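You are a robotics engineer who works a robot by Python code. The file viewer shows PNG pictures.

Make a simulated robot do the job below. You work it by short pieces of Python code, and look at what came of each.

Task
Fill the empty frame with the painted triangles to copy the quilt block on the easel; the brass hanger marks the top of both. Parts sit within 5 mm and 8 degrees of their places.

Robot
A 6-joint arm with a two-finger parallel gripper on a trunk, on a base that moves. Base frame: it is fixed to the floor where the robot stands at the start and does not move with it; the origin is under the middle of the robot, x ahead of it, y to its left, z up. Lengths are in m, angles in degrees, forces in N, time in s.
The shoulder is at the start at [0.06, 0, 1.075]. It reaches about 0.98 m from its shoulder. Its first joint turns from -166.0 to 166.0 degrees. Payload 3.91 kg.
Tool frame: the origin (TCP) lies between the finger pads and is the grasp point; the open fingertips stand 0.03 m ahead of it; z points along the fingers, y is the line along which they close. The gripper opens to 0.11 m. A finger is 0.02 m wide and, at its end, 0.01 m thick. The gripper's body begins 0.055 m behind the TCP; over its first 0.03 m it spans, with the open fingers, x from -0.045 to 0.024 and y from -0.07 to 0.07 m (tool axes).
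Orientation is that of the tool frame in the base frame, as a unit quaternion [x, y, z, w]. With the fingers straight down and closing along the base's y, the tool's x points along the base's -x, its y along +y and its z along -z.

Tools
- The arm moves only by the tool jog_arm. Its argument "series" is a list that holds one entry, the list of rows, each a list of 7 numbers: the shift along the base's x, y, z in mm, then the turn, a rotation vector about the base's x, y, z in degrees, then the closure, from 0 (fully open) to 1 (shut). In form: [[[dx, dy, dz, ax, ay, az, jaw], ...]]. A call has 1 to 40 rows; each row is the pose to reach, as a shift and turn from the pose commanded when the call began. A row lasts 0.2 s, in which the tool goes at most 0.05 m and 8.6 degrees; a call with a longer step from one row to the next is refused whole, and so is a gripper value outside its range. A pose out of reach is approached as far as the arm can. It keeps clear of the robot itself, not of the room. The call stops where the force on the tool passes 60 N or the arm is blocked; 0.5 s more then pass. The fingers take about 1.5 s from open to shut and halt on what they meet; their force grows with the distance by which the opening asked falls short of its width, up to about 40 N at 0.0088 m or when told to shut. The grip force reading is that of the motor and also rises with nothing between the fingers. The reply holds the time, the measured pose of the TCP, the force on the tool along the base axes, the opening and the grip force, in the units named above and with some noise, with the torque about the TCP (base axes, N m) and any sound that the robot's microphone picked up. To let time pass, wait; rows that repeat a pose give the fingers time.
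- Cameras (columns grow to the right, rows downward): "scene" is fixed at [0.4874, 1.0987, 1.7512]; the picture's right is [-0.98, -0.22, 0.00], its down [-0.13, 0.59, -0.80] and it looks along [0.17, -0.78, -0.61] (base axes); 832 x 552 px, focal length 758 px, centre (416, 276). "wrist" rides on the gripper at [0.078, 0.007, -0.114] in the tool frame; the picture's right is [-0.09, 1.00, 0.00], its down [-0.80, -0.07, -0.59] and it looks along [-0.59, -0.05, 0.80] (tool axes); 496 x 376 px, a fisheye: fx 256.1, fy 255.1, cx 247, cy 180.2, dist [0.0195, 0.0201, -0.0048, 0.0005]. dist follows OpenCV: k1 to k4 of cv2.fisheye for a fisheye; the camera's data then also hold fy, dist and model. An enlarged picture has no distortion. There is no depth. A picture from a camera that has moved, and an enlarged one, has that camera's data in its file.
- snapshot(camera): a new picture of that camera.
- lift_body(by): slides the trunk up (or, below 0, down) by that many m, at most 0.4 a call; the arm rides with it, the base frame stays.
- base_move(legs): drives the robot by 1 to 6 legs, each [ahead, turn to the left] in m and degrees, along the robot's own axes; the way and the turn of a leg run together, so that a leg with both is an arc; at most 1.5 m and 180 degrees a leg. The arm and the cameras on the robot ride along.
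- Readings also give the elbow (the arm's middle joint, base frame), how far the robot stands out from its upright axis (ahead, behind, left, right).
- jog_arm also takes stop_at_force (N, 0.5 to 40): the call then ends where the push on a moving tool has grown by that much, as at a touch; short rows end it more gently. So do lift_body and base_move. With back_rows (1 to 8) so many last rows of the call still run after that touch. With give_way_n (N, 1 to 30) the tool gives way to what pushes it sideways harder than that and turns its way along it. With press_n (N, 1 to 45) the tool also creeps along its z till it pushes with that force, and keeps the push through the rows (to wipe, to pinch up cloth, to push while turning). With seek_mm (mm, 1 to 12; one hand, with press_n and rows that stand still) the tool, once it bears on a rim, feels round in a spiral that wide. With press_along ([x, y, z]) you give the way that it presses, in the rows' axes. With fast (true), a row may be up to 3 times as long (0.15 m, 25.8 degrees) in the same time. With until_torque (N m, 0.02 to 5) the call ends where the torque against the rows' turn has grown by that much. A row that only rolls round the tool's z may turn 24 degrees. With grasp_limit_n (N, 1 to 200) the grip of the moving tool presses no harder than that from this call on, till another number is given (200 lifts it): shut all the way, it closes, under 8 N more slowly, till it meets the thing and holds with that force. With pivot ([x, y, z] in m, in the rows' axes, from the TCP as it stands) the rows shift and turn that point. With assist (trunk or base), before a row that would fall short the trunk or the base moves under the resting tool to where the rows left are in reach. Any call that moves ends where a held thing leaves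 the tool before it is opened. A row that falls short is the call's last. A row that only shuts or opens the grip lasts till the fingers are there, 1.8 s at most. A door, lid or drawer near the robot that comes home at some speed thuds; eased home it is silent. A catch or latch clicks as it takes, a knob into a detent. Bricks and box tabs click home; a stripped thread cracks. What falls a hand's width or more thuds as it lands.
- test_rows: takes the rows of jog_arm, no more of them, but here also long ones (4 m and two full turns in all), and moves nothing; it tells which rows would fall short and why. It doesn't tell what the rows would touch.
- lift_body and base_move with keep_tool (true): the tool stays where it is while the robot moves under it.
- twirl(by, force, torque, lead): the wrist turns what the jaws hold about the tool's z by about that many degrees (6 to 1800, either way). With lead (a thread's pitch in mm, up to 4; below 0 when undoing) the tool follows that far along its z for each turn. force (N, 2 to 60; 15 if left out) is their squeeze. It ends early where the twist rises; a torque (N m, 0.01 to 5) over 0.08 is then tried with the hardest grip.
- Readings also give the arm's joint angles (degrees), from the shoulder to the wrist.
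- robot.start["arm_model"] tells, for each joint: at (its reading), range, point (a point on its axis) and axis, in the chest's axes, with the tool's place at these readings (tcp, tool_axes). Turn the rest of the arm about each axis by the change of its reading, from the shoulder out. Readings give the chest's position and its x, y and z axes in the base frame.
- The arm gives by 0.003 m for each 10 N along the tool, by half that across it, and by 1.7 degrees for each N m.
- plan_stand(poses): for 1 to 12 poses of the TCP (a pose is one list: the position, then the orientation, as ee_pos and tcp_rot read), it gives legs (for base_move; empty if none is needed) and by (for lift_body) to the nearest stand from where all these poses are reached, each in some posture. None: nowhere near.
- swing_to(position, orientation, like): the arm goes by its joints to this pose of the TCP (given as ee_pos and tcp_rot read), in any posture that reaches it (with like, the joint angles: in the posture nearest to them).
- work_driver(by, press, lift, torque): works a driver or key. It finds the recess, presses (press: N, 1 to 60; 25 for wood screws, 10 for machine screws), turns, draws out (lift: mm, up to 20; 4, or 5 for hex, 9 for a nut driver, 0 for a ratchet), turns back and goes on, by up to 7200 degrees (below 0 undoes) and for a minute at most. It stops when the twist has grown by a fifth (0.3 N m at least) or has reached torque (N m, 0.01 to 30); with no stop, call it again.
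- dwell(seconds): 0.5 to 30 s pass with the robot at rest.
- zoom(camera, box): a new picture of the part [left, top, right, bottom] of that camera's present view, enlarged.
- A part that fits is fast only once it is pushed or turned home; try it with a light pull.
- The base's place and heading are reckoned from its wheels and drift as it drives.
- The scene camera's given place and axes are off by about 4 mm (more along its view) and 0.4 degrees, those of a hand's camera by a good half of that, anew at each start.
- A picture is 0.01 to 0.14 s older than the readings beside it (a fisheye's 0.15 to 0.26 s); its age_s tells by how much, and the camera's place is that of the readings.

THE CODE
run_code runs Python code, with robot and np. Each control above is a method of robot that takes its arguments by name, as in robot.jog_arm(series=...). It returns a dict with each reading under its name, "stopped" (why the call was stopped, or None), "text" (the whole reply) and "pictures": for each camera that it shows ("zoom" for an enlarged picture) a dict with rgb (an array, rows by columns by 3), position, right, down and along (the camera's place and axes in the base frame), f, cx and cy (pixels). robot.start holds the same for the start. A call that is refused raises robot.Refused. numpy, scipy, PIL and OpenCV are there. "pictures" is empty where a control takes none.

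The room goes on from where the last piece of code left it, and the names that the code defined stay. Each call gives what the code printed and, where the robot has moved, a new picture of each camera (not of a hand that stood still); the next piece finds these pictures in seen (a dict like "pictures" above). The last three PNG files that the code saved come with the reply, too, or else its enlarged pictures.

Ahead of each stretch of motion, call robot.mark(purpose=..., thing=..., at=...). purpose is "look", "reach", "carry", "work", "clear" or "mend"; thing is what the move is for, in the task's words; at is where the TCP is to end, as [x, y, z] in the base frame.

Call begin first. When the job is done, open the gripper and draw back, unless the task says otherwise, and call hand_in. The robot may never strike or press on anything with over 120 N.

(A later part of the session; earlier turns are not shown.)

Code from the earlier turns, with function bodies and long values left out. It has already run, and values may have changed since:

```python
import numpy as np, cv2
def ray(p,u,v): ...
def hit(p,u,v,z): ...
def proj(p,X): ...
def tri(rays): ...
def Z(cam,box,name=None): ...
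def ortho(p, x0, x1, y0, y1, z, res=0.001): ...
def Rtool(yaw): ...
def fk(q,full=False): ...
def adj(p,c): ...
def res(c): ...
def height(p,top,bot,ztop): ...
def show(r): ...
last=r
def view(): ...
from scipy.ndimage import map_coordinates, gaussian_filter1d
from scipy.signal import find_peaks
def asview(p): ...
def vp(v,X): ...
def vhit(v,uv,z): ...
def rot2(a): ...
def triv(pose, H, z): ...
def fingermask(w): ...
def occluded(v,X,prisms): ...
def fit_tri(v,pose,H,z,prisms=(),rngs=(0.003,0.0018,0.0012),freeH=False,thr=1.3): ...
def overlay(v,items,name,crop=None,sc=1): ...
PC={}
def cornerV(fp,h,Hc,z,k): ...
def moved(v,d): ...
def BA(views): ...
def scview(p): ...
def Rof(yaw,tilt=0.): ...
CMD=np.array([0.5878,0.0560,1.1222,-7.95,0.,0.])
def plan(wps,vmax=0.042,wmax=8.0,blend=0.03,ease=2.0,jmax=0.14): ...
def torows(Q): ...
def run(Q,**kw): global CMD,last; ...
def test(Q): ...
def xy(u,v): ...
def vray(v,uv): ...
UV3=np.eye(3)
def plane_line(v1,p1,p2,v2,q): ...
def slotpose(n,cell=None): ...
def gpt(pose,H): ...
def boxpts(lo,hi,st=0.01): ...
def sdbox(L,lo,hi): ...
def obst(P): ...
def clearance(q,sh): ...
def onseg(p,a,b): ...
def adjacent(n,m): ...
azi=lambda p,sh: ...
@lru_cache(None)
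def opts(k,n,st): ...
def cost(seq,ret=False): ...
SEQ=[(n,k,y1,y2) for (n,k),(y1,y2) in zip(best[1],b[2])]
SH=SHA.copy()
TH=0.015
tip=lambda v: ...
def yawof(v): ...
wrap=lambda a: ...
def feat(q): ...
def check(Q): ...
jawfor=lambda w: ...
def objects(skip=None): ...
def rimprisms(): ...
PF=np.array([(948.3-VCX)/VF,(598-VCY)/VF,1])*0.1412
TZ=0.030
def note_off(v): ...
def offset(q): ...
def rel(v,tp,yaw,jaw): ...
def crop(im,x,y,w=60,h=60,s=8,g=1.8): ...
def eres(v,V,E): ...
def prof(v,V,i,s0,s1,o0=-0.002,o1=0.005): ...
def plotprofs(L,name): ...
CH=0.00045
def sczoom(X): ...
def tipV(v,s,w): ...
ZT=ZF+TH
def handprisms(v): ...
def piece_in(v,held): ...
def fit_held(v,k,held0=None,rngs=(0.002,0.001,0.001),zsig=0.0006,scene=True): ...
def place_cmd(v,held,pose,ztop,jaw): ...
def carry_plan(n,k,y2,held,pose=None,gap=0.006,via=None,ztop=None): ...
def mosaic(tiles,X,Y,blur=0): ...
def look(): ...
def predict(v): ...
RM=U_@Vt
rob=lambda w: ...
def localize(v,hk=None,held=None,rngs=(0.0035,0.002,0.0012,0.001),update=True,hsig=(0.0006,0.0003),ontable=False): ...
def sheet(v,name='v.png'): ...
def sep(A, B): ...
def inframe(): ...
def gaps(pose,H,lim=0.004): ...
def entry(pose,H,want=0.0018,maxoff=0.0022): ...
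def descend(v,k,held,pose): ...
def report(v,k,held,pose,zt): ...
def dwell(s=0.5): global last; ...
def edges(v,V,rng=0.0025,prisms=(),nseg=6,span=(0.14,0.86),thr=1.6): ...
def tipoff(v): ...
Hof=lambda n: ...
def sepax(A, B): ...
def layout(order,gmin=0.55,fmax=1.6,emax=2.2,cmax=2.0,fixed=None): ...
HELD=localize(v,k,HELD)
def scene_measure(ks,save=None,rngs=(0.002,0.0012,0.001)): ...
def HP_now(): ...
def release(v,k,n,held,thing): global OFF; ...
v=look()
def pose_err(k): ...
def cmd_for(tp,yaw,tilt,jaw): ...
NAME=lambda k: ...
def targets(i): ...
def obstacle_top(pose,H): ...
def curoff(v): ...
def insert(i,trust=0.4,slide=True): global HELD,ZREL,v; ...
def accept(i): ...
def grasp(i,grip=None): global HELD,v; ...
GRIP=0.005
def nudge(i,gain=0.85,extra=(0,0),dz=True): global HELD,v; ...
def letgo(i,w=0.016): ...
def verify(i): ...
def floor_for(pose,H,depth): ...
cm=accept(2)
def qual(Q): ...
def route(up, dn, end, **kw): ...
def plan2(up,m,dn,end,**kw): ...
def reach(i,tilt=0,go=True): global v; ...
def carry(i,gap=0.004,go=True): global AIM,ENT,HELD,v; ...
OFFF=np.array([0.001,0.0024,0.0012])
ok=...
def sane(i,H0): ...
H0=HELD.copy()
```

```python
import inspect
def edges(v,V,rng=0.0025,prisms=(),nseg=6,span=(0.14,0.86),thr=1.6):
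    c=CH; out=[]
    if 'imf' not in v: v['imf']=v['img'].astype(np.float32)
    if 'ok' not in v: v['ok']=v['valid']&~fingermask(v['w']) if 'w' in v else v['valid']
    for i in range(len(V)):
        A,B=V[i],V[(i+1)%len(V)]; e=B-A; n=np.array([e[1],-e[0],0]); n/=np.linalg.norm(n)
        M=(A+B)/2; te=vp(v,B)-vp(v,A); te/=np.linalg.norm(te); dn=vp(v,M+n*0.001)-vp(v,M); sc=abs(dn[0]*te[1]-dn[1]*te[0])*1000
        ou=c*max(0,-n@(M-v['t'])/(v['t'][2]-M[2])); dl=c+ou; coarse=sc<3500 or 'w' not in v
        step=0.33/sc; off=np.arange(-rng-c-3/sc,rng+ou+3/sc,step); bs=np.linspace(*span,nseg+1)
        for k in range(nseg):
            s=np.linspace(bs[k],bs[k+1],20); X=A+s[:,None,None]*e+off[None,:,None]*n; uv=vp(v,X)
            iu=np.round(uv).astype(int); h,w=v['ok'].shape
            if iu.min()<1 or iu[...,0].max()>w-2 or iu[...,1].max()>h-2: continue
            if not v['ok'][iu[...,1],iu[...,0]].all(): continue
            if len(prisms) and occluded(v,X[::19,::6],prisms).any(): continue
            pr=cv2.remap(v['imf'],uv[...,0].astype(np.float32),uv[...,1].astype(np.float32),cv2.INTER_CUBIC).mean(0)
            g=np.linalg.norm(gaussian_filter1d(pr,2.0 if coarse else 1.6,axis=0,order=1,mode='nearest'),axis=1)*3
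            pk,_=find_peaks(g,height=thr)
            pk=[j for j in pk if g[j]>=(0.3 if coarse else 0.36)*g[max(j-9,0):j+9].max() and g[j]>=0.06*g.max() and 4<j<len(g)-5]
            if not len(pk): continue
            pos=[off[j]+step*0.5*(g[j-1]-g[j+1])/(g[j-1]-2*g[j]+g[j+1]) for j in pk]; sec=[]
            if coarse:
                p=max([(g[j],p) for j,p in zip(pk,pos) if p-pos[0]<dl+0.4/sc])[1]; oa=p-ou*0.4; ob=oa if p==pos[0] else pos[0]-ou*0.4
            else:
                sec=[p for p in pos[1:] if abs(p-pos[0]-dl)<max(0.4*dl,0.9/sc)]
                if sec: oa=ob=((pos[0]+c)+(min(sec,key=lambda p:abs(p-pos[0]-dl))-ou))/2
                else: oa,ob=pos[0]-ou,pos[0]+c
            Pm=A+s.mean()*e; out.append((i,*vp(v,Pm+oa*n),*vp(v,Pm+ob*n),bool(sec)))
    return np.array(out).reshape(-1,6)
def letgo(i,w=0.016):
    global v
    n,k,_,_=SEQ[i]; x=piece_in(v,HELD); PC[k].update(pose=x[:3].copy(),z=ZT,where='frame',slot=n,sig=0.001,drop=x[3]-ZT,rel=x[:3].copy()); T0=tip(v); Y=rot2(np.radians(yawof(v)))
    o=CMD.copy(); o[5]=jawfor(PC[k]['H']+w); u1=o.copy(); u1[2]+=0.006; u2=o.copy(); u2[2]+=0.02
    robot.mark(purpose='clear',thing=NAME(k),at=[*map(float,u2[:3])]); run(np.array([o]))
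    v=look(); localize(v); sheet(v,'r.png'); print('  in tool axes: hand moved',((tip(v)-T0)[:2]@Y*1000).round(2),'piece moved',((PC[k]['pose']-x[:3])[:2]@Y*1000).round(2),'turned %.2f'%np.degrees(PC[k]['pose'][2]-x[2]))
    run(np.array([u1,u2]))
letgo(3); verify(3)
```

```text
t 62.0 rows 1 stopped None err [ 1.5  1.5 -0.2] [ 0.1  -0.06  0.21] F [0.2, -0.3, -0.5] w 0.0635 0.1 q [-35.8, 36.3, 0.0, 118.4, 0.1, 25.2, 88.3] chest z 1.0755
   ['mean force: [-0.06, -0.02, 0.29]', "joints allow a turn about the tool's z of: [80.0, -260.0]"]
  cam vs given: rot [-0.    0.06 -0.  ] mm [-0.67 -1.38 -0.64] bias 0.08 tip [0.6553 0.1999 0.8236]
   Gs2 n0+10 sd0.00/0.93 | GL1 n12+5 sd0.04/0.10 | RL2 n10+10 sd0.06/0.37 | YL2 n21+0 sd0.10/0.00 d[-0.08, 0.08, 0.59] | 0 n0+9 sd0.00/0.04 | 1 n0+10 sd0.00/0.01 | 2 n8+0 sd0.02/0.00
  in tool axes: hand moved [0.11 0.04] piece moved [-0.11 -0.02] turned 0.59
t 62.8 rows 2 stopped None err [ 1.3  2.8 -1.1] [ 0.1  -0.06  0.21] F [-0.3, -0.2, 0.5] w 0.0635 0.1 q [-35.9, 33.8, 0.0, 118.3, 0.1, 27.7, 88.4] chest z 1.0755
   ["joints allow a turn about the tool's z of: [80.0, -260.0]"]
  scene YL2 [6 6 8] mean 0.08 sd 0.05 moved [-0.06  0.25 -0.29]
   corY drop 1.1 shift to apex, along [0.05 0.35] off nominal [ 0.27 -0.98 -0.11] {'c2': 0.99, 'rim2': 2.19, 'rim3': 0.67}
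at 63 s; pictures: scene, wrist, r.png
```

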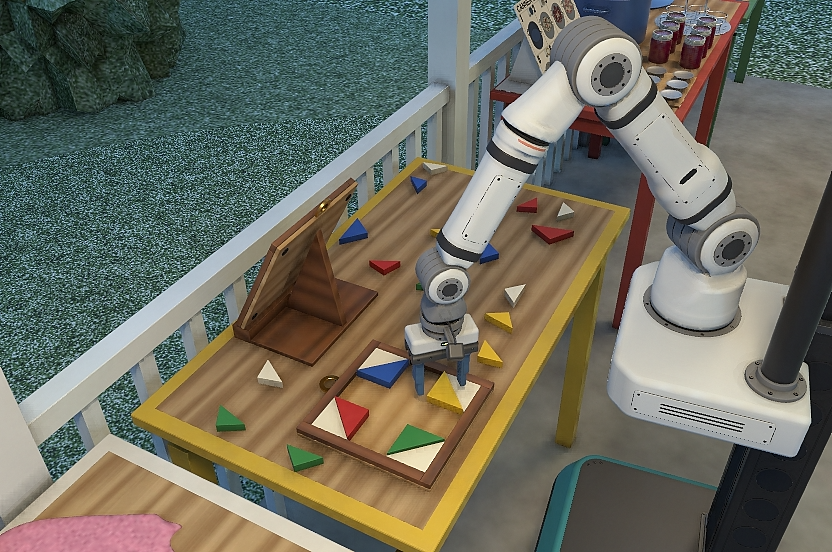

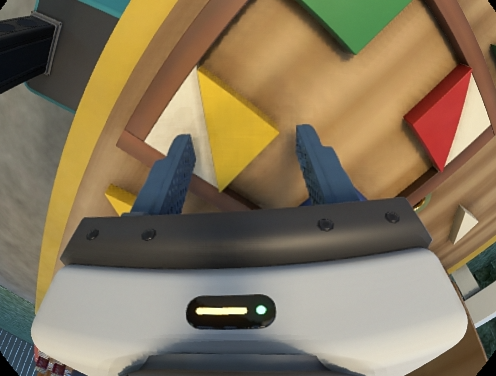

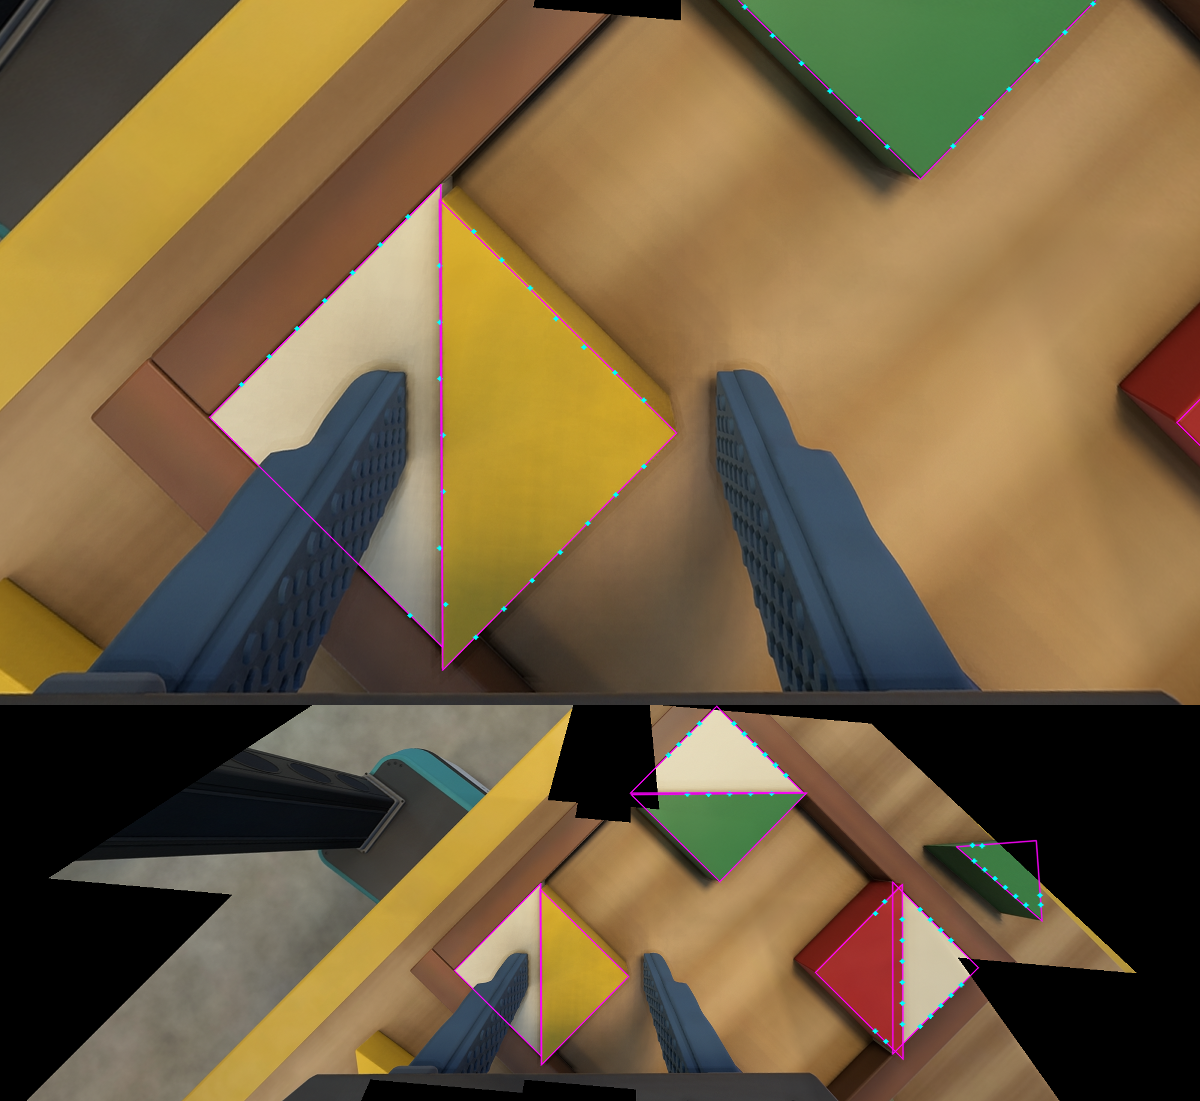

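```python
OFFS_=np.array([0.00135,0.00195,0.0012]); OFFF=np.array([0.0012,0.0021,0.0012]); OFF=np.array([0.0013,0.0022,0.001])
def cycle(i,tilt=0,grip=None):
    if not reach(i,tilt): print('REACH?'); return False
    verify(i-1)
    if not grasp(i,grip): print('GRASP?'); return False
    H0=HELD.copy()
    if not carry(i): print('CARRY?'); return False
    return sane(i,H0)
if cycle(4): st,e=insert(4,trust=0.25); accept(4)
```

```text
rows 13 min clearance 0.175 reach 0.339 0.458 roll 86.0 91.0
t 66.0 rows 13 stopped None err [2.2 1.  1.3] [-0.05  0.25  0.4 ] F [-0.4, 0.4, -0.1] w 0.0499 0.0 q [10.1, 26.7, 0.0, 139.2, -0.3, 14.3, 86.2] chest z 1.0755
   ["joints allow a turn about the tool's z of: [80.0, -260.0]"]
  cam vs given: rot [-0.02  0.05  0.11] mm [-1.41  0.45 -0.92] bias 0.02 tip [ 0.5715 -0.1203  0.8316]
   GL2 n20+2 sd0.07/0.03 d[-0.11, -0.18, 0.01] | Ys2 n10+3 sd0.05/0.07 | Cs2 n21+0 sd0.04/0.00 d[0.29, 0.1, 0.11] | Rs2 n0+11 sd0.00/0.07
  tip-CMD [1.37 2.15 2.9 ] [0.05 0.14 0.18]
  to grasp [  0.22   0.18 -18.9 ]
  scene YL2 [8 8 8] mean 0.10 sd 0.04 moved [-0.   -0.02 -0.03]
   corY drop 1.1 shift to apex, along [0.03 0.33] off nominal [ 0.26 -1.01 -0.14] {'c2': 0.95, 'rim2': 2.21, 'rim3': 0.62}
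t 67.7 rows 4 stopped None err [1.4 2.6 1.1] [0.   0.   0.09] F [-0.1, 0.4, -0.3] w 0.0331 13.7 q [10.0, 30.0, 0.0, 139.2, 0.4, 10.8, 85.8] chest z 1.0756
   ["joints allow a turn about the tool's z of: [90.0, -260.0]"]
  cam vs given: rot [ 0.01  0.1  -0.01] mm [-0.64  0.59 -1.61] bias 0.06 tip [ 0.5715 -0.1189  0.8131]
   GL2 n12+7 sd0.04/0.06 | Ys2 n9+3 sd0.04/0.05 | Rs2 n0+6 sd0.00/0.06
  held n [ 3 10 10] [2 4 8] sd 0.04/0.05 bias [0.12 0.06] depth 4.52 offset [ 1.22 -0.02] yaw 0.16
  tip-CMD [1.24 3.31 2.24] [ 0.1   0.01 -0.02]
  plan: final [-0.   -0.35] entry [ 0.98 -0.69] clear 1.85 worst later 1.60
rows 16 min clearance 0.193 reach 0.336 0.474 roll 86.0 141.0
t 71.0 rows 16 stopped None err [ 1.3  2.7 -2.6] [ 0.07 -0.09  0.21] F [0.1, -0.3, -0.4] w 0.0331 14.0 q [-43.3, 35.4, 0.0, 115.4, 0.0, 29.1, 140.6] chest z 1.0755
   ['mean force: [0.0, 0.61, -0.25]', "joints allow a turn about the tool's z of: [30.0, -310.0]"]
  cam vs given: rot [-0.01  0.02  0.05] mm [ 0.21 -0.55 -1.83] bias 0.01 tip [0.6371 0.2603 0.8418]
   GL1 n19+0 sd0.04/0.00 | BL1 n11+1 sd0.12/0.56 | RL2 n17+1 sd0.16/0.45 | YL2 n4+0 sd0.09/0.00 d[-0.18, -0.04, 0.07] | 0 n0+12 sd0.00/0.21 | 1 n6+0 sd0.02/0.00
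  held n [ 3 10 10] [2 4 8] sd 0.03/0.05 bias [0.11 0.07] depth 4.59 offset [ 1.14 -0.03] yaw 0.16
  tip-CMD [1.68 2.23 0.74] [ 0.06 -0.06  0.09]
  piece - aim [0.49 0.15 0.19] z -0.38 gaps {'GL1': np.float64(1.55), 'YL2': np.float64(2.53), 'c1': np.float64(3.62), 'c2': np.float64(3.1), 'rim2': np.float64(2.18)}
  sane True slip [ 0.02  0.08 -0.01  0.08] refs 71
  drop 0.8 move [-2.500e-01  1.000e-02 -1.817e+01 -1.800e-01]
t 73.0 rows 9 stopped None err [ 0.3  2.2 -1.3] [ 0.07 -0.09 -0.18] F [0.6, 0.5, 0.4] w 0.0331 14.1 q [-43.5, 37.5, 0.0, 115.4, 0.0, 26.9, 141.2] chest z 1.0755
   ['mean force: [0.02, 0.53, -0.1]', "joints allow a turn about the tool's z of: [30.0, -310.0]"]
  cam vs given: rot [ 0.01  0.02 -0.1 ] mm [-1.12  0.54 -0.97] bias 0.01 tip [0.6356 0.2607 0.8232]
   GL1 n19+0 sd0.04/0.00 | BL1 n4+3 sd0.03/0.45 | RL2 n11+6 sd0.20/0.17 | YL2 n4+0 sd0.06/0.00 | 0 n0+12 sd0.00/0.07 | 1 n6+0 sd0.03/0.00
  held n [ 3 10 10] [2 4 8] sd 0.03/0.06 bias [0.11 0.06] depth 4.63 offset [ 1.14 -0.03] yaw 0.16
  tip-CMD [1.22 2.1  0.35] [ 0.06 -0.09 -0.21]
  piece - aim [ 0.    0.03 -0.3 ] z -0.70 gaps {'GL1': np.float64(1.35), 'YL2': np.float64(3.1), 'c1': np.float64(2.59), 'c2': np.float64(1.92), 'rim2': np.float64(0.54)}
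  later clearances sideLY 1.81 creamB 1.71 creamR 1.66 sideLB 1.93 sideLR 1.66 | squeezed []
at 73 s; pictures: scene, wrist, v.png
```

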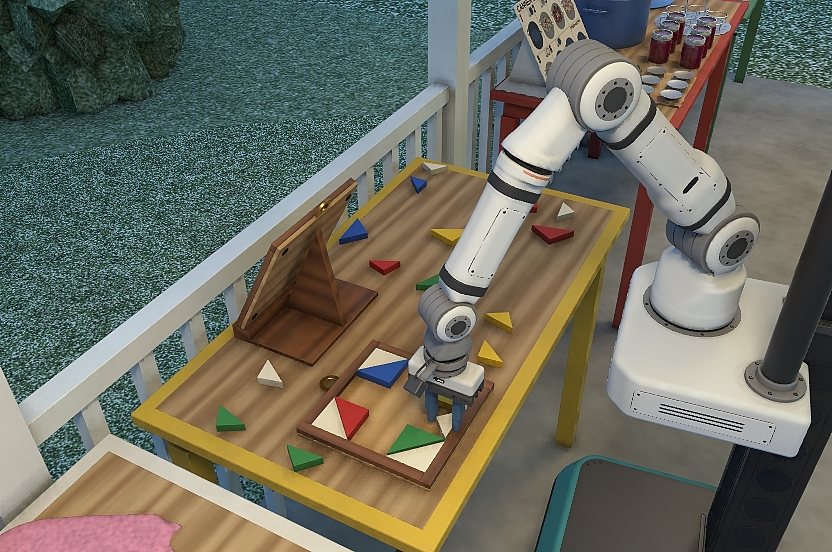

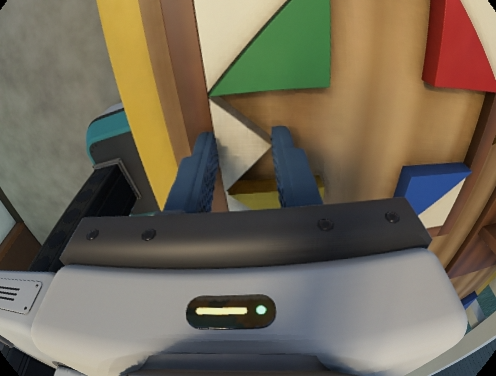

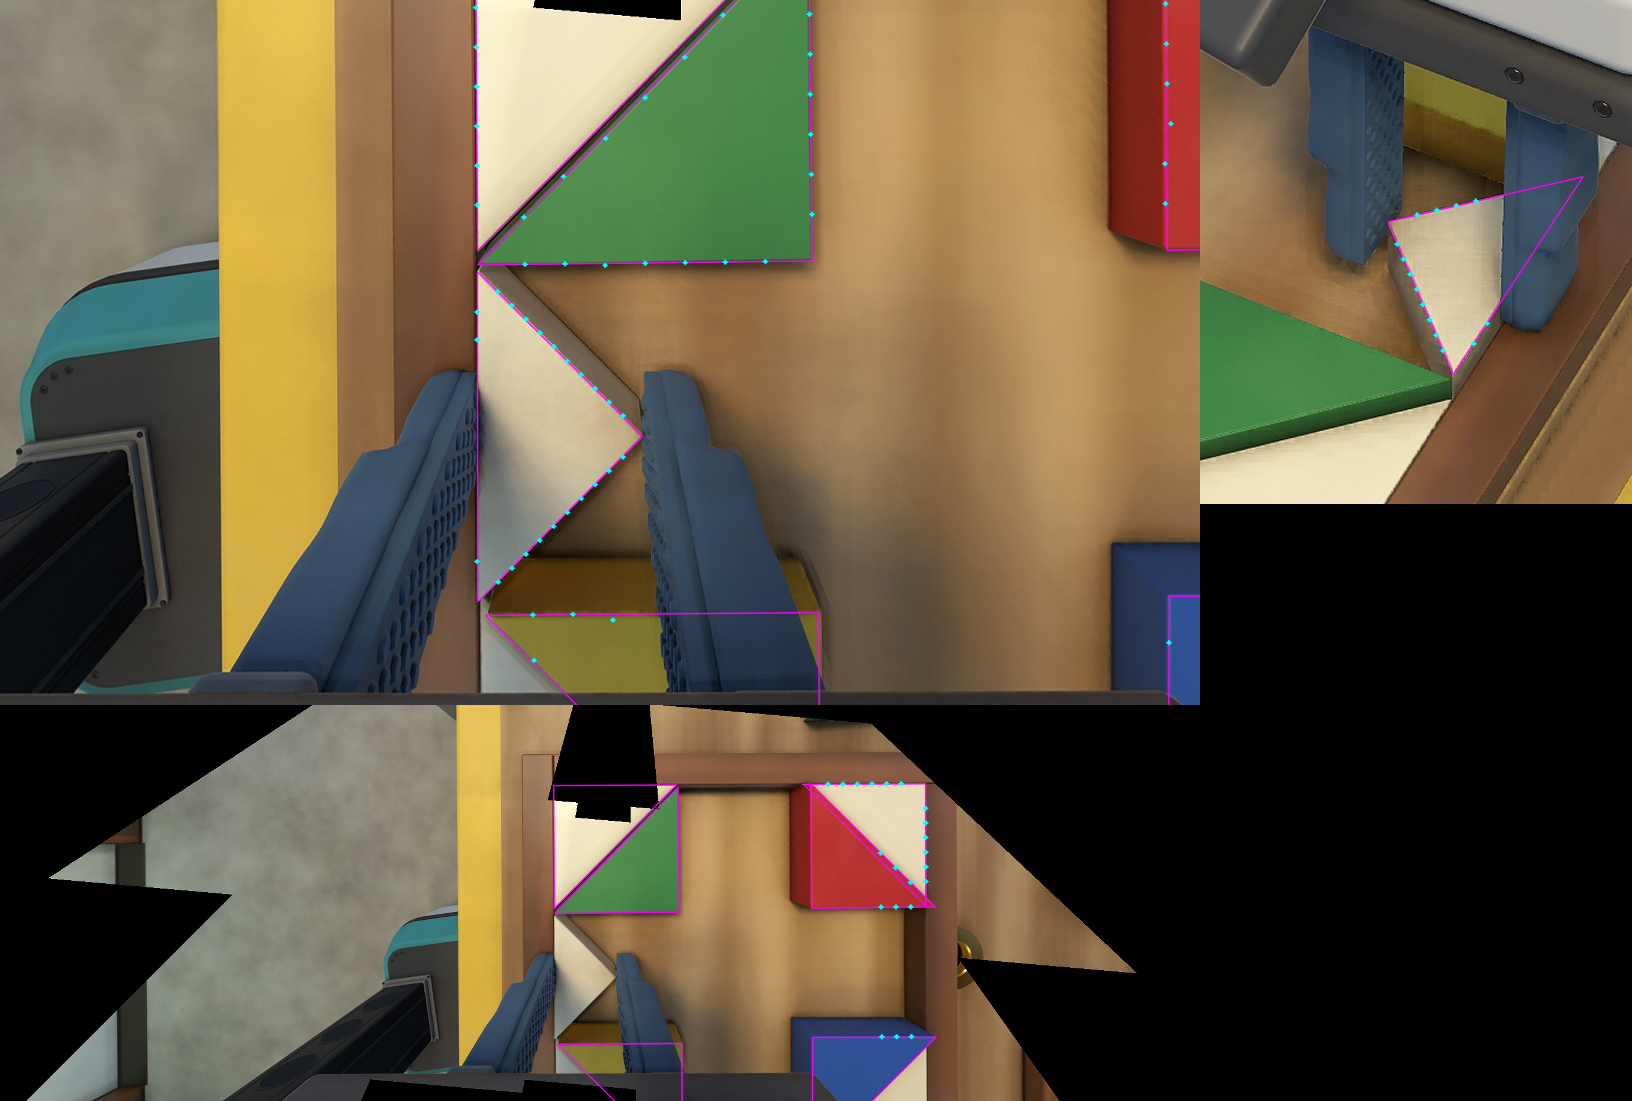

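```python
OFFS_[2]=0.0009
letgo(4)
if cycle(5): st,e=insert(5,trust=0.25); accept(5)
import os; os.remove('r.png')
```

```text
t 73.8 rows 1 stopped None err [ 0.4  2.2 -1.5] [-0.09 -0.07 -0.18] F [0.1, -0.2, 0.3] w 0.0492 0.0 q [-43.4, 37.6, 0.0, 115.4, 0.0, 26.9, 141.2] chest z 1.0755
   ['mean force: [0.07, 0.13, -0.01]', "joints allow a turn about the tool's z of: [30.0, -310.0]"]
  cam vs given: rot [ 0.05 -0.01 -0.13] mm [-1.21  0.29 -0.95] bias 0.02 tip [0.6356 0.2607 0.823 ]
   GL1 n19+0 sd0.08/0.00 | Cs2 n21+0 sd0.04/0.00 d[0.09, 0.13, -0.07] | BL1 n4+3 sd0.05/0.42 | RL2 n11+6 sd0.17/0.25 | YL2 n4+0 sd0.06/0.00 | 0 n0+12 sd0.00/0.07 | 1 n6+0 sd0.02/0.00
  in tool axes: hand moved [0.02 0.04] piece moved [-0.15  0.05] turned -0.07
t 74.6 rows 2 stopped None err [ 0.5  1.4 -0.3] [ 0.07 -0.09 -0.18] F [-0.5, -0.2, 0.0] w 0.0492 0.1 q [-43.4, 34.9, 0.0, 115.7, 0.0, 29.4, 141.2] chest z 1.0755
   ["joints allow a turn about the tool's z of: [30.0, -310.0]"]
rows 22 min clearance 0.201 reach 0.321 0.498 roll 35.0 141.0
t 79.2 rows 22 stopped None err [1.9 2.5 0.1] [0.   0.   0.16] F [0.0, -0.1, -0.1] w 0.0492 0.1 q [54.0, 38.5, 0.0, 111.5, 0.0, 30.0, 35.5] chest z 1.0756
   ["joints allow a turn about the tool's z of: [130.0, -200.0]"]
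  cam vs given: rot [ 0.04 -0.05  0.02] mm [-2.04  0.03 -0.49] bias 0.10 tip [ 0.4824 -0.4526  0.8303]
   RL1 n6+1 sd0.01/0.08 | Cs3 n21+0 sd0.06/0.00 | Rs1 n20+0 sd0.12/0.00
  tip-CMD [1.53 3.36 1.66] [ 0.11 -0.08  0.09]
  to grasp [ -0.26  -1.12 -17.66]
  scene Cs2 [8 8 8] mean 0.11 sd 0.03 moved [-0.13  0.03  0.06]
   creamY drop 0.1 shift to apex, along [-0.08  0.14] off nominal [-0.04 -0.16 -0.31] {'GL1': 1.21, 'YL2': 3.26, 'c1': 2.44, 'c2': 1.96, 'rim2': 0.46}
t 80.6 rows 4 stopped None err [1.5 2.4 0.2] [-0.08  0.09 -0.06] F [-0.3, -0.3, 0.1] w 0.0329 15.4 q [54.0, 40.5, 0.0, 111.1, -0.1, 28.4, 36.1] chest z 1.0756
   ["joints allow a turn about the tool's z of: [130.0, -210.0]"]
  cam vs given: rot [ 0.04  0.03 -0.14] mm [-0.91  0.49 -0.94] bias 0.07 tip [ 0.4832 -0.4533  0.813 ]
   RL1 n5+2 sd0.01/0.02 | Rs1 n21+0 sd0.04/0.00
  held n [2 9 9] [2 7 7] sd 0.02/0.03 bias [0.13 0.06] depth 4.66 offset [ 0.56 -0.11] yaw 0.25
  tip-CMD [2.6  3.8  1.61] [ 0.03 -0.02 -0.24]
  plan: final [0.13 0.05] entry [-0.18 -1.45] clear 2.00 worst later 1.66
rows 26 min clearance 0.157 reach 0.361 0.595 roll 35.0 54.0
t 85.9 rows 26 stopped None err [ 3.5  4.2 -0.4] [ 0.21 -0.14  0.  ] F [0.8, -0.7, 0.0] w 0.0329 15.2 q [-42.2, 46.9, 0.0, 90.2, 0.1, 42.7, 49.6] chest z 1.0756
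   ['mean force: [0.34, 0.06, -0.19]', "joints allow a turn about the tool's z of: [120.0, -220.0]"]
  cam vs given: rot [-0.02  0.04 -0.08] mm [0.12 0.25 0.04] bias 0.05 tip [0.7425 0.3218 0.8417]
   GL1 n19+0 sd0.09/0.00 | Ys1 n0+12 sd0.00/0.12 | Cs2 n10+10 sd0.03/0.04 | BL1 n7+5 sd0.11/0.39 | RL2 n4+0 sd0.18/0.00 | YL2 n12+6 sd0.06/0.06 d[0.16, -0.11, -0.1] | 1 n5+2 sd0.08/0.01 | 2 n0+12 sd0.00/0.02
  held n [2 9 9] [2 8 0] sd 0.07/0.02 bias [0.17 0.05] depth 4.62 offset [ 0.47 -0.16] yaw 0.28
  tip-CMD [1.56 3.63 0.81] [ 0.11 -0.   -0.1 ]
  piece - aim [0.24 1.51 0.04] z -0.42 gaps {'GL1': np.float64(3.68), 'RL2': np.float64(2.16), 'c0': np.float64(1.96), 'c1': np.float64(2.21), 'rim1': np.float64(0.46)}
  sane True slip [-0.11 -0.01  0.03 -0.05] refs 104
  drop 0.8 move [ -0.1   -0.25 -17.82  -0.03]
t 87.9 rows 9 stopped None err [ 1.3  0.4 -1.1] [ 0.21 -0.14  0.04] F [-1.1, 0.4, 0.0] w 0.0329 15.6 q [-42.1, 48.6, 0.0, 90.4, 0.0, 40.8, 49.6] chest z 1.0755
   ['mean force: [0.35, -0.19, 0.36]', "joints allow a turn about the tool's z of: [120.0, -220.0]"]
  cam vs given: rot [ 0.02  0.03 -0.11] mm [-1.09 -0.61 -0.94] bias 0.05 tip [0.7423 0.3201 0.8235]
   GL1 n19+0 sd0.05/0.00 | Ys1 n0+4 sd0.00/0.06 | Cs2 n8+10 sd0.03/0.04 | BL1 n3+5 sd0.36/0.37 | RL2 n5+0 sd0.05/0.00 | YL2 n7+11 sd0.10/0.07 | 1 n5+2 sd0.03/0.03 | 2 n0+12 sd0.00/0.06
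  held n [ 2  9 10] [2 8 0] sd 0.04/0.02 bias [0.13 0.05] depth 4.28 offset [0.36 0.01] yaw 0.30
  tip-CMD [1.27 1.   0.41] [ 0.12 -0.04 -0.13]
  piece - aim [-0.22 -1.47 -0.01] z -0.80 gaps {'GL1': np.float64(3.35), 'RL2': np.float64(2.03), 'c0': np.float64(2.98), 'c1': np.float64(3.38), 'rim1': np.float64(2.02)}
  later clearances sideSR 1.69 sideLG 1.81 sideLY 1.81 creamB 1.66 creamR 1.66 sideLB 1.76 sideLR 1.66 midR 1.66 | squeezed []
at 88 s; pictures: scene, wrist, v.png
```

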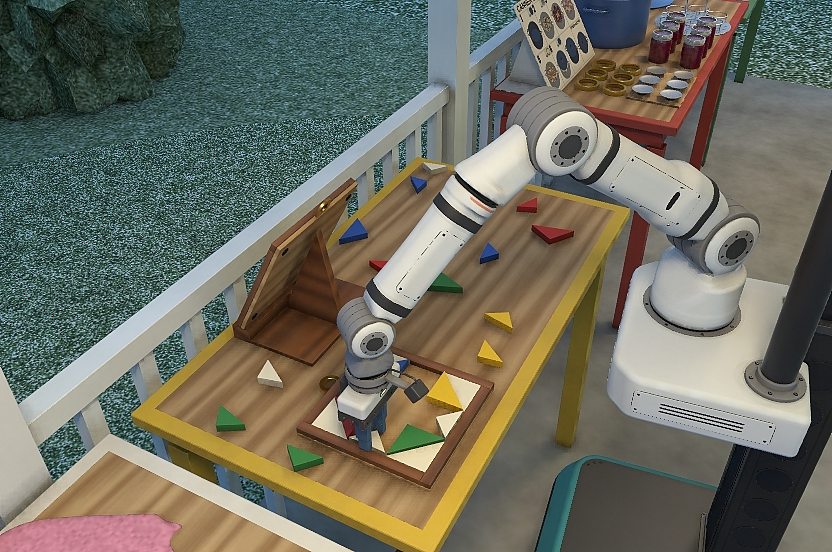

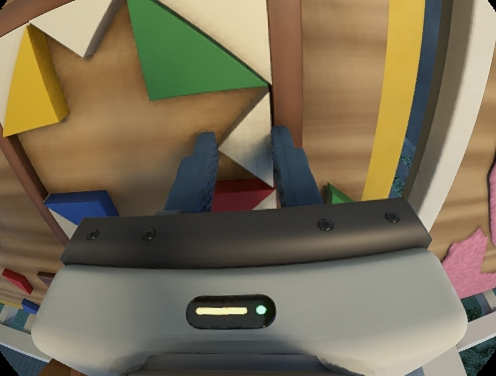

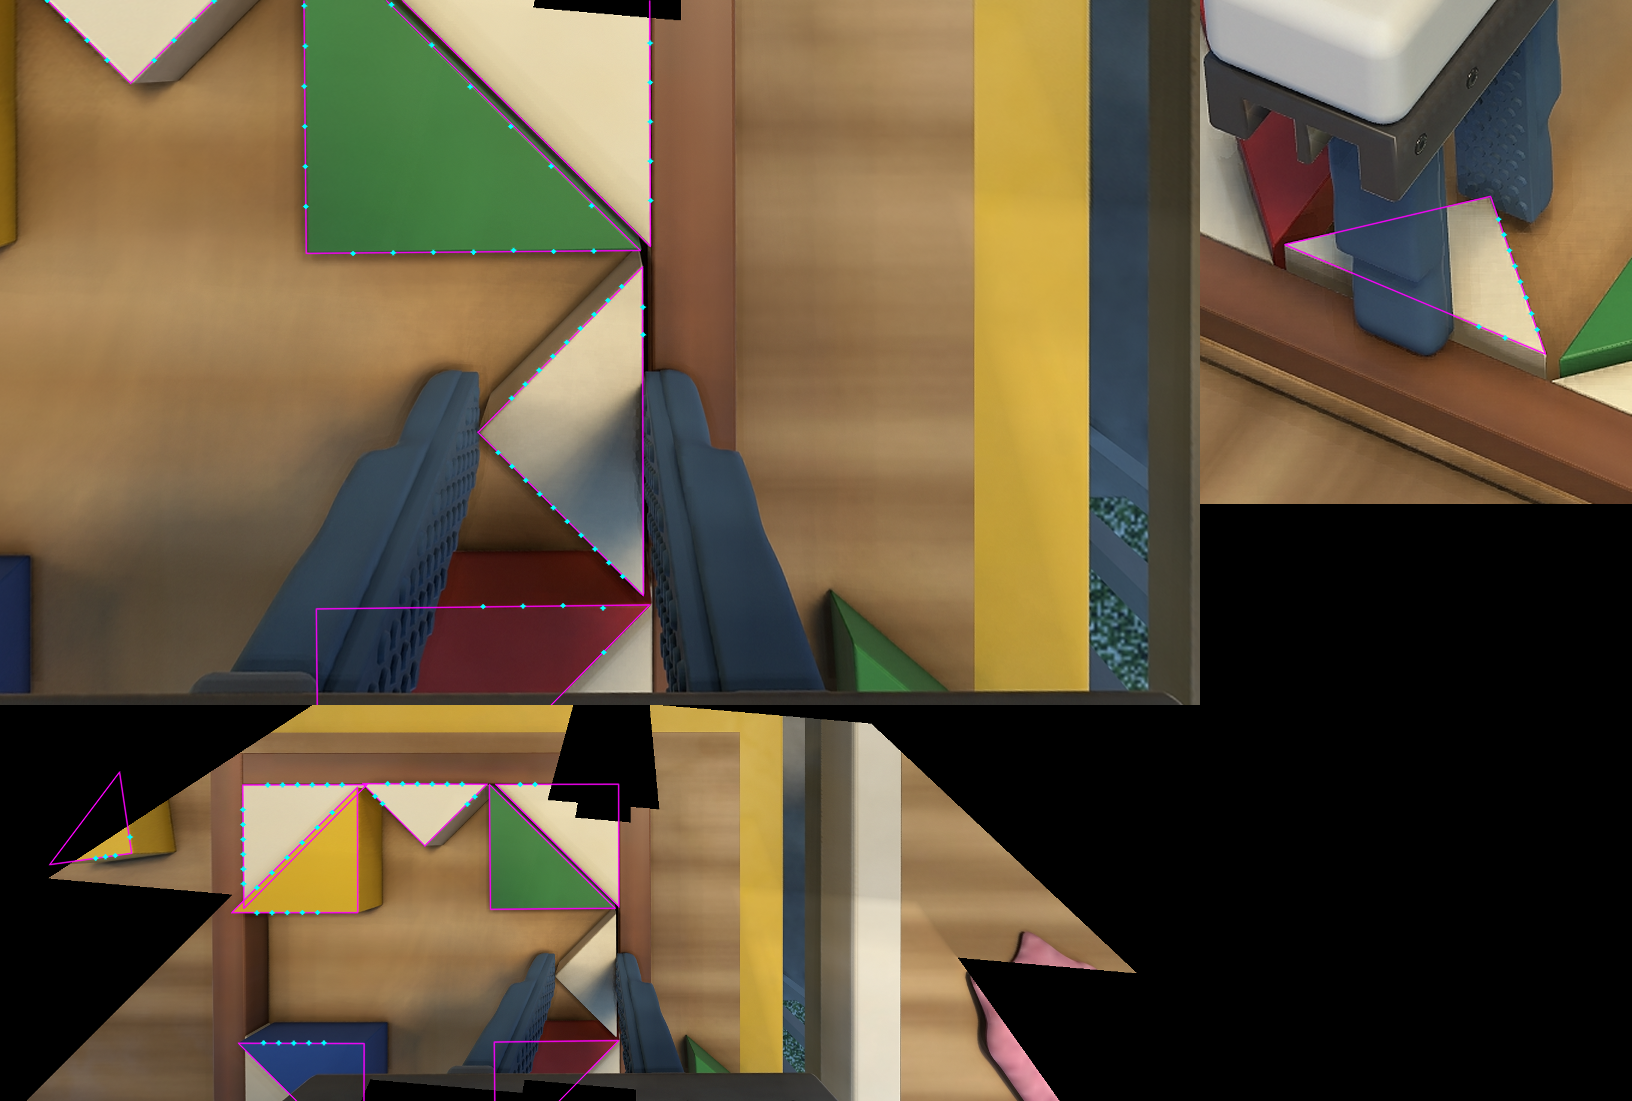

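```python
def nudge(i,trust=0.45,extra=(0,0)):
    global v,HELD
    n,k,_,_=SEQ[i]; q=place_cmd(v,HELD,AIM+np.r_[np.array(extra)/1000,0],ZREL,CMD[5]); q[:2]+=(curoff(v)-OFFS_)[:2]*(1-trust); q[2]=CMD[2]+0.5*(q[2]-CMD[2])
    print('  nudge',((q-CMD)[:4]*[1000,1000,1000,1]).round(2)); r=run(np.array([q,q,q]),stop_at_force=5); v=look(); HELD=localize(v,k,HELD); tipoff(v); sheet(v); return report(v,k,HELD,AIM,ZREL)
e=nudge(5,trust=0.3); accept(5)
```

```text
nudge [0.17 0.8  0.4  0.02]
t 88.7 rows 3 stopped None err [ 1.   1.6 -1.9] [ 0.21 -0.14  0.02] F [0.4, -0.1, 0.3] w 0.0329 16.0 q [-42.2, 48.6, 0.0, 90.3, 0.0, 41.0, 49.7] chest z 1.0755
   ['mean force: [-0.3, -0.08, -0.66]', "joints allow a turn about the tool's z of: [120.0, -220.0]"]
  cam vs given: rot [ 0.01  0.02 -0.09] mm [-2.2  -1.83 -0.88] bias 0.04 tip [0.7422 0.3211 0.8242]
   GL1 n19+0 sd0.08/0.00 | Ys1 n0+4 sd0.00/0.06 | Cs2 n8+10 sd0.03/0.03 | BL1 n3+5 sd0.08/0.45 | RL2 n5+0 sd0.05/0.00 | YL2 n7+11 sd0.10/0.08 | 1 n5+2 sd0.05/0.07 | 2 n0+12 sd0.00/0.06
  held n [ 2  9 10] [2 8 0] sd 0.04/0.01 bias [0.13 0.06] depth 4.20 offset [ 0.39 -0.01] yaw 0.28
  tip-CMD [1.04 1.23 0.72] [ 0.14 -0.02 -0.15]
  piece - aim [-0.25 -0.47 -0.04] z -0.17 gaps {'GL1': np.float64(3.11), 'RL2': np.float64(2.32), 'c0': np.float64(2.52), 'c1': np.float64(2.48), 'rim1': np.float64(1.04)}
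  later clearances sideLY 1.80 creamB 1.66 creamR 1.66 sideLB 1.79 sideLR 1.66 midR 1.82 | squeezed []
at 89 s; pictures: scene, wrist, v.png
```

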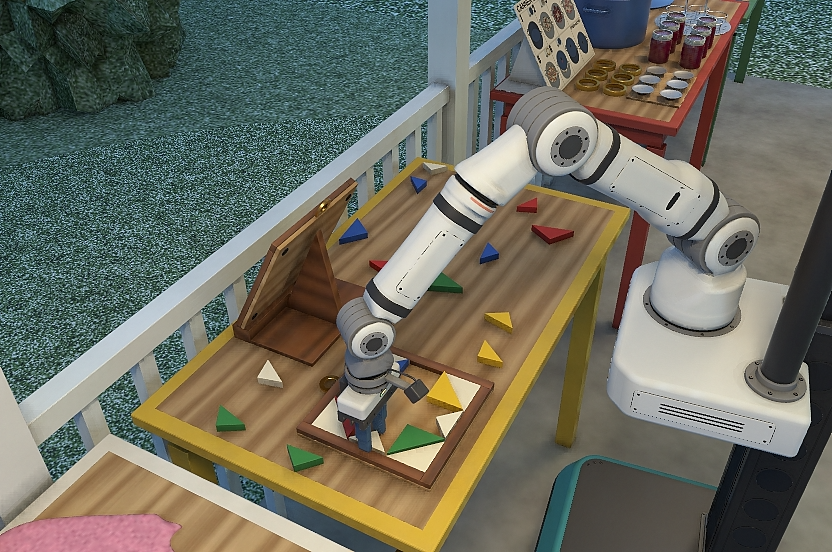

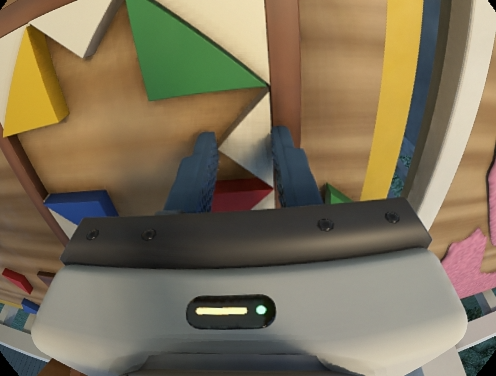

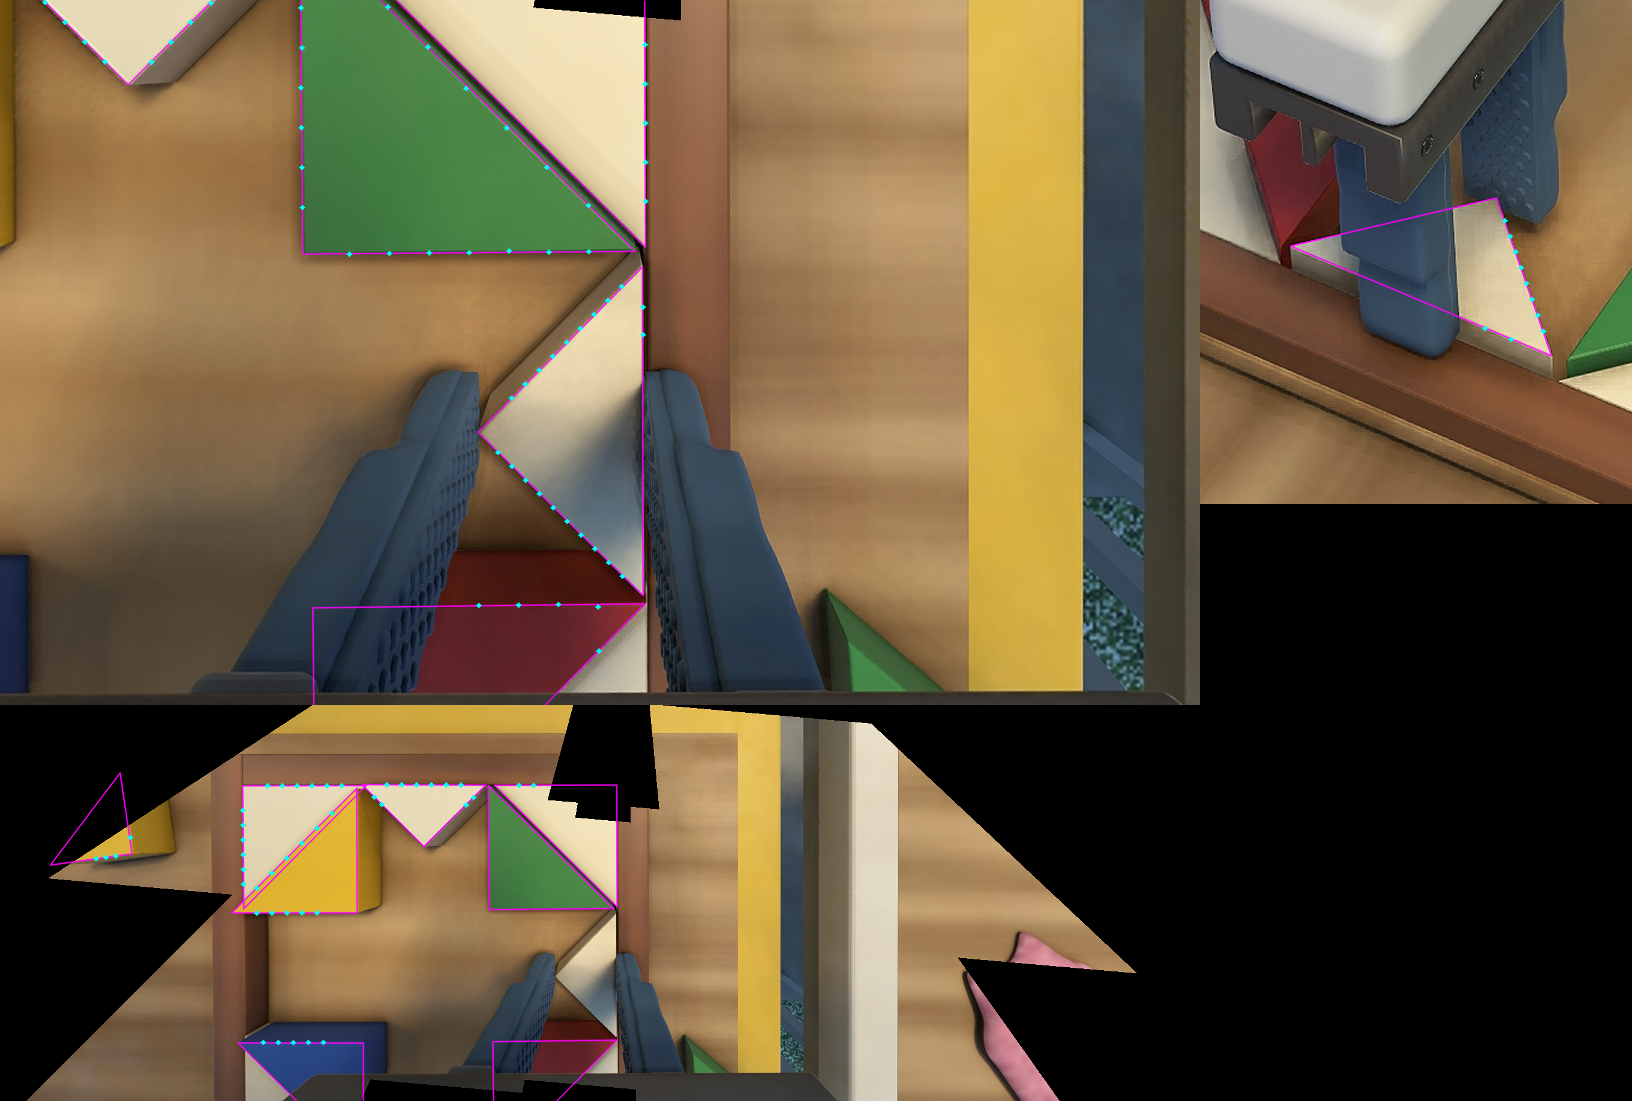

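```python
def grasp(i,grip=None):
    global v,HELD
    n,k,y1,y2=SEQ[i]; pc=PC[k]; y0=yawof(v); yaw=y0+(np.degrees(pc['pose'][2])-y0)%180-90
    gq=rel(v,np.r_[gpt(pc['pose'],pc['H']),pc['z']-(grip or GRIP)],yaw,jawfor(pc['H']+0.009)); gq[2]+=0.7*(curoff(v)[2]-0.0015)
    Q=np.vstack([plan([gq],vmax=0.009,ease=1),np.r_[gq[:5],jawfor(pc['H']-0.004)]]); run(Q)
    v=look(); pc['sig']=0.001; HELD=localize(v,k,None,ontable=True,hsig=(0.0015,0.00005)); tipoff(v); pc['where']='hand'; sheet(v)
    return last['grasp_force']>6 and abs(last['gripper_width']-pc['H'])<0.0025 and piece_in(v,HELD)[3]-tip(v)[2]>0.003
GRIP=0.0046; OFFS_=np.array([0.0013,0.0018,0.0008])
letgo(5); os.remove('r.png')
if cycle(6): st,e=insert(6,trust=0.15); accept(6)
```

```text
t 89.5 rows 1 stopped None err [ 1.2  1.7 -2.2] [ 0.21 -0.14  0.02] F [0.2, 0.5, -1.0] w 0.0489 0.2 q [-42.2, 48.6, 0.0, 90.2, 0.1, 41.0, 49.7] chest z 1.0755
   ['mean force: [0.08, 0.1, -0.03]', "joints allow a turn about the tool's z of: [120.0, -220.0]"]
  cam vs given: rot [ 0.01  0.06 -0.1 ] mm [-2.07 -1.77 -0.82] bias 0.08 tip [0.7424 0.3212 0.8239]
   GL1 n19+0 sd0.10/0.00 | Ys1 n0+4 sd0.00/0.07 | Cs2 n8+10 sd0.04/0.07 | BL1 n3+5 sd0.08/0.49 | Cs3 n21+0 sd0.05/0.00 | RL2 n6+0 sd0.13/0.00 | YL2 n7+11 sd0.07/0.09 | 1 n5+2 sd0.03/0.07 | 2 n0+12 sd0.00/0.06
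  in tool axes: hand moved [0.18 0.11] piece moved [0.07 0.13] turned -0.00
t 90.4 rows 2 stopped None err [ 2.2  2.8 -1.3] [ 0.21 -0.14  0.02] F [-1.0, -0.3, 0.1] w 0.0489 0.0 q [-42.3, 46.7, 0.0, 90.0, 0.0, 43.0, 49.8] chest z 1.0755
   ["joints allow a turn about the tool's z of: [120.0, -220.0]"]
rows 8 min clearance 0.174 reach 0.596 0.713 roll 44.0 50.0
t 92.3 rows 8 stopped None err [ 2.7  0.4 -1.8] [ 0.01  0.11 -0.03] F [0.0, -0.3, -0.4] w 0.0489 0.1 q [-41.1, 64.1, 0.0, 56.2, 0.1, 59.8, 44.2] chest z 1.0755
   ["joints allow a turn about the tool's z of: [120.0, -210.0]"]
  cam vs given: rot [-0.03  0.09 -0.2 ] mm [-1.37 -2.22 -0.25] bias 0.05 tip [0.8457 0.3748 0.8283]
   Gs2 n21+0 sd0.07/0.00 d[-0.03, -0.2, -0.03] | GL1 n0+8 sd0.00/0.38 | BL1 n0+13 sd0.00/0.08 | Cs3 n11+9 sd0.03/0.17 | RL2 n21+0 sd0.10/0.00 d[-0.14, 0.14, -0.16] | 0 n12+0 sd0.08/0.00
  tip-CMD [ 1.05 -0.19 -0.42] [ 0.    0.22 -0.28]
  to grasp [  0.23   2.18 -15.18]
  scene Cs3 [8 8 8] mean 0.09 sd 0.02 moved [-0.12  0.3   0.13]
   creamG drop 0.6 shift to apex, along [-0.3  -0.04] off nominal [-0.08 -0.12 -0.04] {'GL1': 3.26, 'RL2': 2.28, 'c0': 2.34, 'c1': 2.24, 'rim1': 0.74}
t 93.7 rows 4 stopped None err [-0.2  0.8 -0.6] [-0.1   0.12  0.18] F [0.0, 0.2, -0.2] w 0.0328 15.9 q [-41.3, 65.5, 0.0, 55.8, 0.0, 58.8, 44.1] chest z 1.0756
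   ["joints allow a turn about the tool's z of: [120.0, -210.0]"]
  cam vs given: rot [-0.05  0.15 -0.08] mm [-0.94 -1.51 -1.56] bias 0.08 tip [0.8451 0.3777 0.8128]
   GL1 n0+6 sd0.00/0.37 | BL1 n0+5 sd0.00/0.57 | Cs3 n10+9 sd0.03/0.15 d[0.23, -0.13, -0.29] | RL2 n17+6 sd0.06/0.10 d[0.05, 0.13, -0.02] | 0 n14+0 sd0.06/0.00
  held n [ 3 10 10] [2 0 6] sd 0.08/0.34 bias [0.1  0.02] depth 4.85 offset [ 1.36 -0.33] yaw -0.07
  tip-CMD [0.15 0.49 0.68] [-0.02  0.24 -0.04]
  plan: final [ 0.09 -0.33] entry [ 2.2  -2.08] clear 2.00 worst later 1.70
rows 29 min clearance 0.168 reach 0.499 0.715 roll -130.0 44.0
t 99.6 rows 29 stopped None err [ 0.   2.7 -2.4] [ 0.1  -0.13  0.15] F [-0.3, 0.6, 0.7] w 0.0331 15.7 q [-42.7, 37.7, 0.0, 110.8, 0.0, 31.3, -130.2] chest z 1.0756
   ['mean force: [-0.19, 0.1, -0.33]', "joints allow a turn about the tool's z of: [300.0, -40.0]"]
  cam vs given: rot [ 0.11 -0.07 -0.05] mm [ 0.35 -1.37 -0.39] bias 0.06 tip [0.6595 0.27   0.8394]
   GL1 n10+0 sd0.03/0.00 | Ys1 n0+18 sd0.00/0.15 d[-0.08, 0.13, -0.06] | BL1 n0+15 sd0.00/0.08 | Cs3 n19+1 sd0.07/0.48 d[-0.15, -0.15, 0.16] | RL2 n0+14 sd0.00/0.13 | YL2 n17+0 sd0.03/0.00 | 0 n0+5 sd0.00/0.04 | 1 n6+0 sd0.05/0.00 | 2 n11+0 sd0.08/0.00 | 3 n0+4 sd0.00/0.02
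  held n [ 3 10 10] [2 8 0] sd 0.05/0.16 bias [0.09 0.08] depth 4.77 offset [1.28 0.08] yaw 0.20
  tip-CMD [ 0.34  2.79 -1.28] [ 0.1  -0.19 -0.04]
  piece - aim [-0.99  0.3   0.34] z -2.55 gaps {'GL1': np.float64(2.04), 'Cs2': np.float64(1.16), 'rim2': np.float64(3.33)}
  sane True slip [-0.1  -0.39  0.28 -0.09] refs 120
  drop 6.0 move [  0.08   0.56 -12.24  -0.34]
t 101.4 rows 8 stopped None err [ 1.8  2.3 -0.7] [ 0.1  -0.13  0.02] F [0.3, -0.5, 0.0] w 0.0331 15.4 q [-42.9, 39.0, 0.0, 110.6, 0.0, 30.2, -129.4] chest z 1.0755
   ['mean force: [0.05, -0.39, -0.26]', "joints allow a turn about the tool's z of: [300.0, -40.0]"]
  cam vs given: rot [ 0.1  -0.12 -0.16] mm [-0.69  0.76 -0.81] bias 0.06 tip [0.6588 0.2725 0.8289]
   GL1 n10+0 sd0.07/0.00 | Ys1 n0+16 sd0.00/0.20 d[-0.11, 0.18, -0.04] | Cs2 n3+0 sd0.03/0.00 | BL1 n0+13 sd0.00/0.03 | Cs3 n18+1 sd0.05/0.38 | RL2 n0+13 sd0.00/0.18 | YL2 n18+0 sd0.06/0.00 | 0 n0+4 sd0.00/0.03 | 1 n6+0 sd0.03/0.00 | 2 n11+0 sd0.52/0.00 | 3 n0+3 sd0.00/0.12
  held n [ 3 10 10] [2 8 0] sd 0.06/0.12 bias [0.09 0.02] depth 4.79 offset [1.25 0.03] yaw 0.20
  tip-CMD [1.29 3.03 0.48] [ 0.1  -0.24 -0.27]
  piece - aim [ 0.68  0.7  -0.24] z 0.01 gaps {'GL1': np.float64(-0.33), 'Cs2': np.float64(2.16), 'c1': np.float64(2.16), 'rim2': np.float64(2.17)}
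  later clearances creamB 1.67 creamR 1.67 sideLB 1.76 sideLR 1.67 midR 1.74 | squeezed []
at 101 s; pictures: scene, wrist, v.png
```

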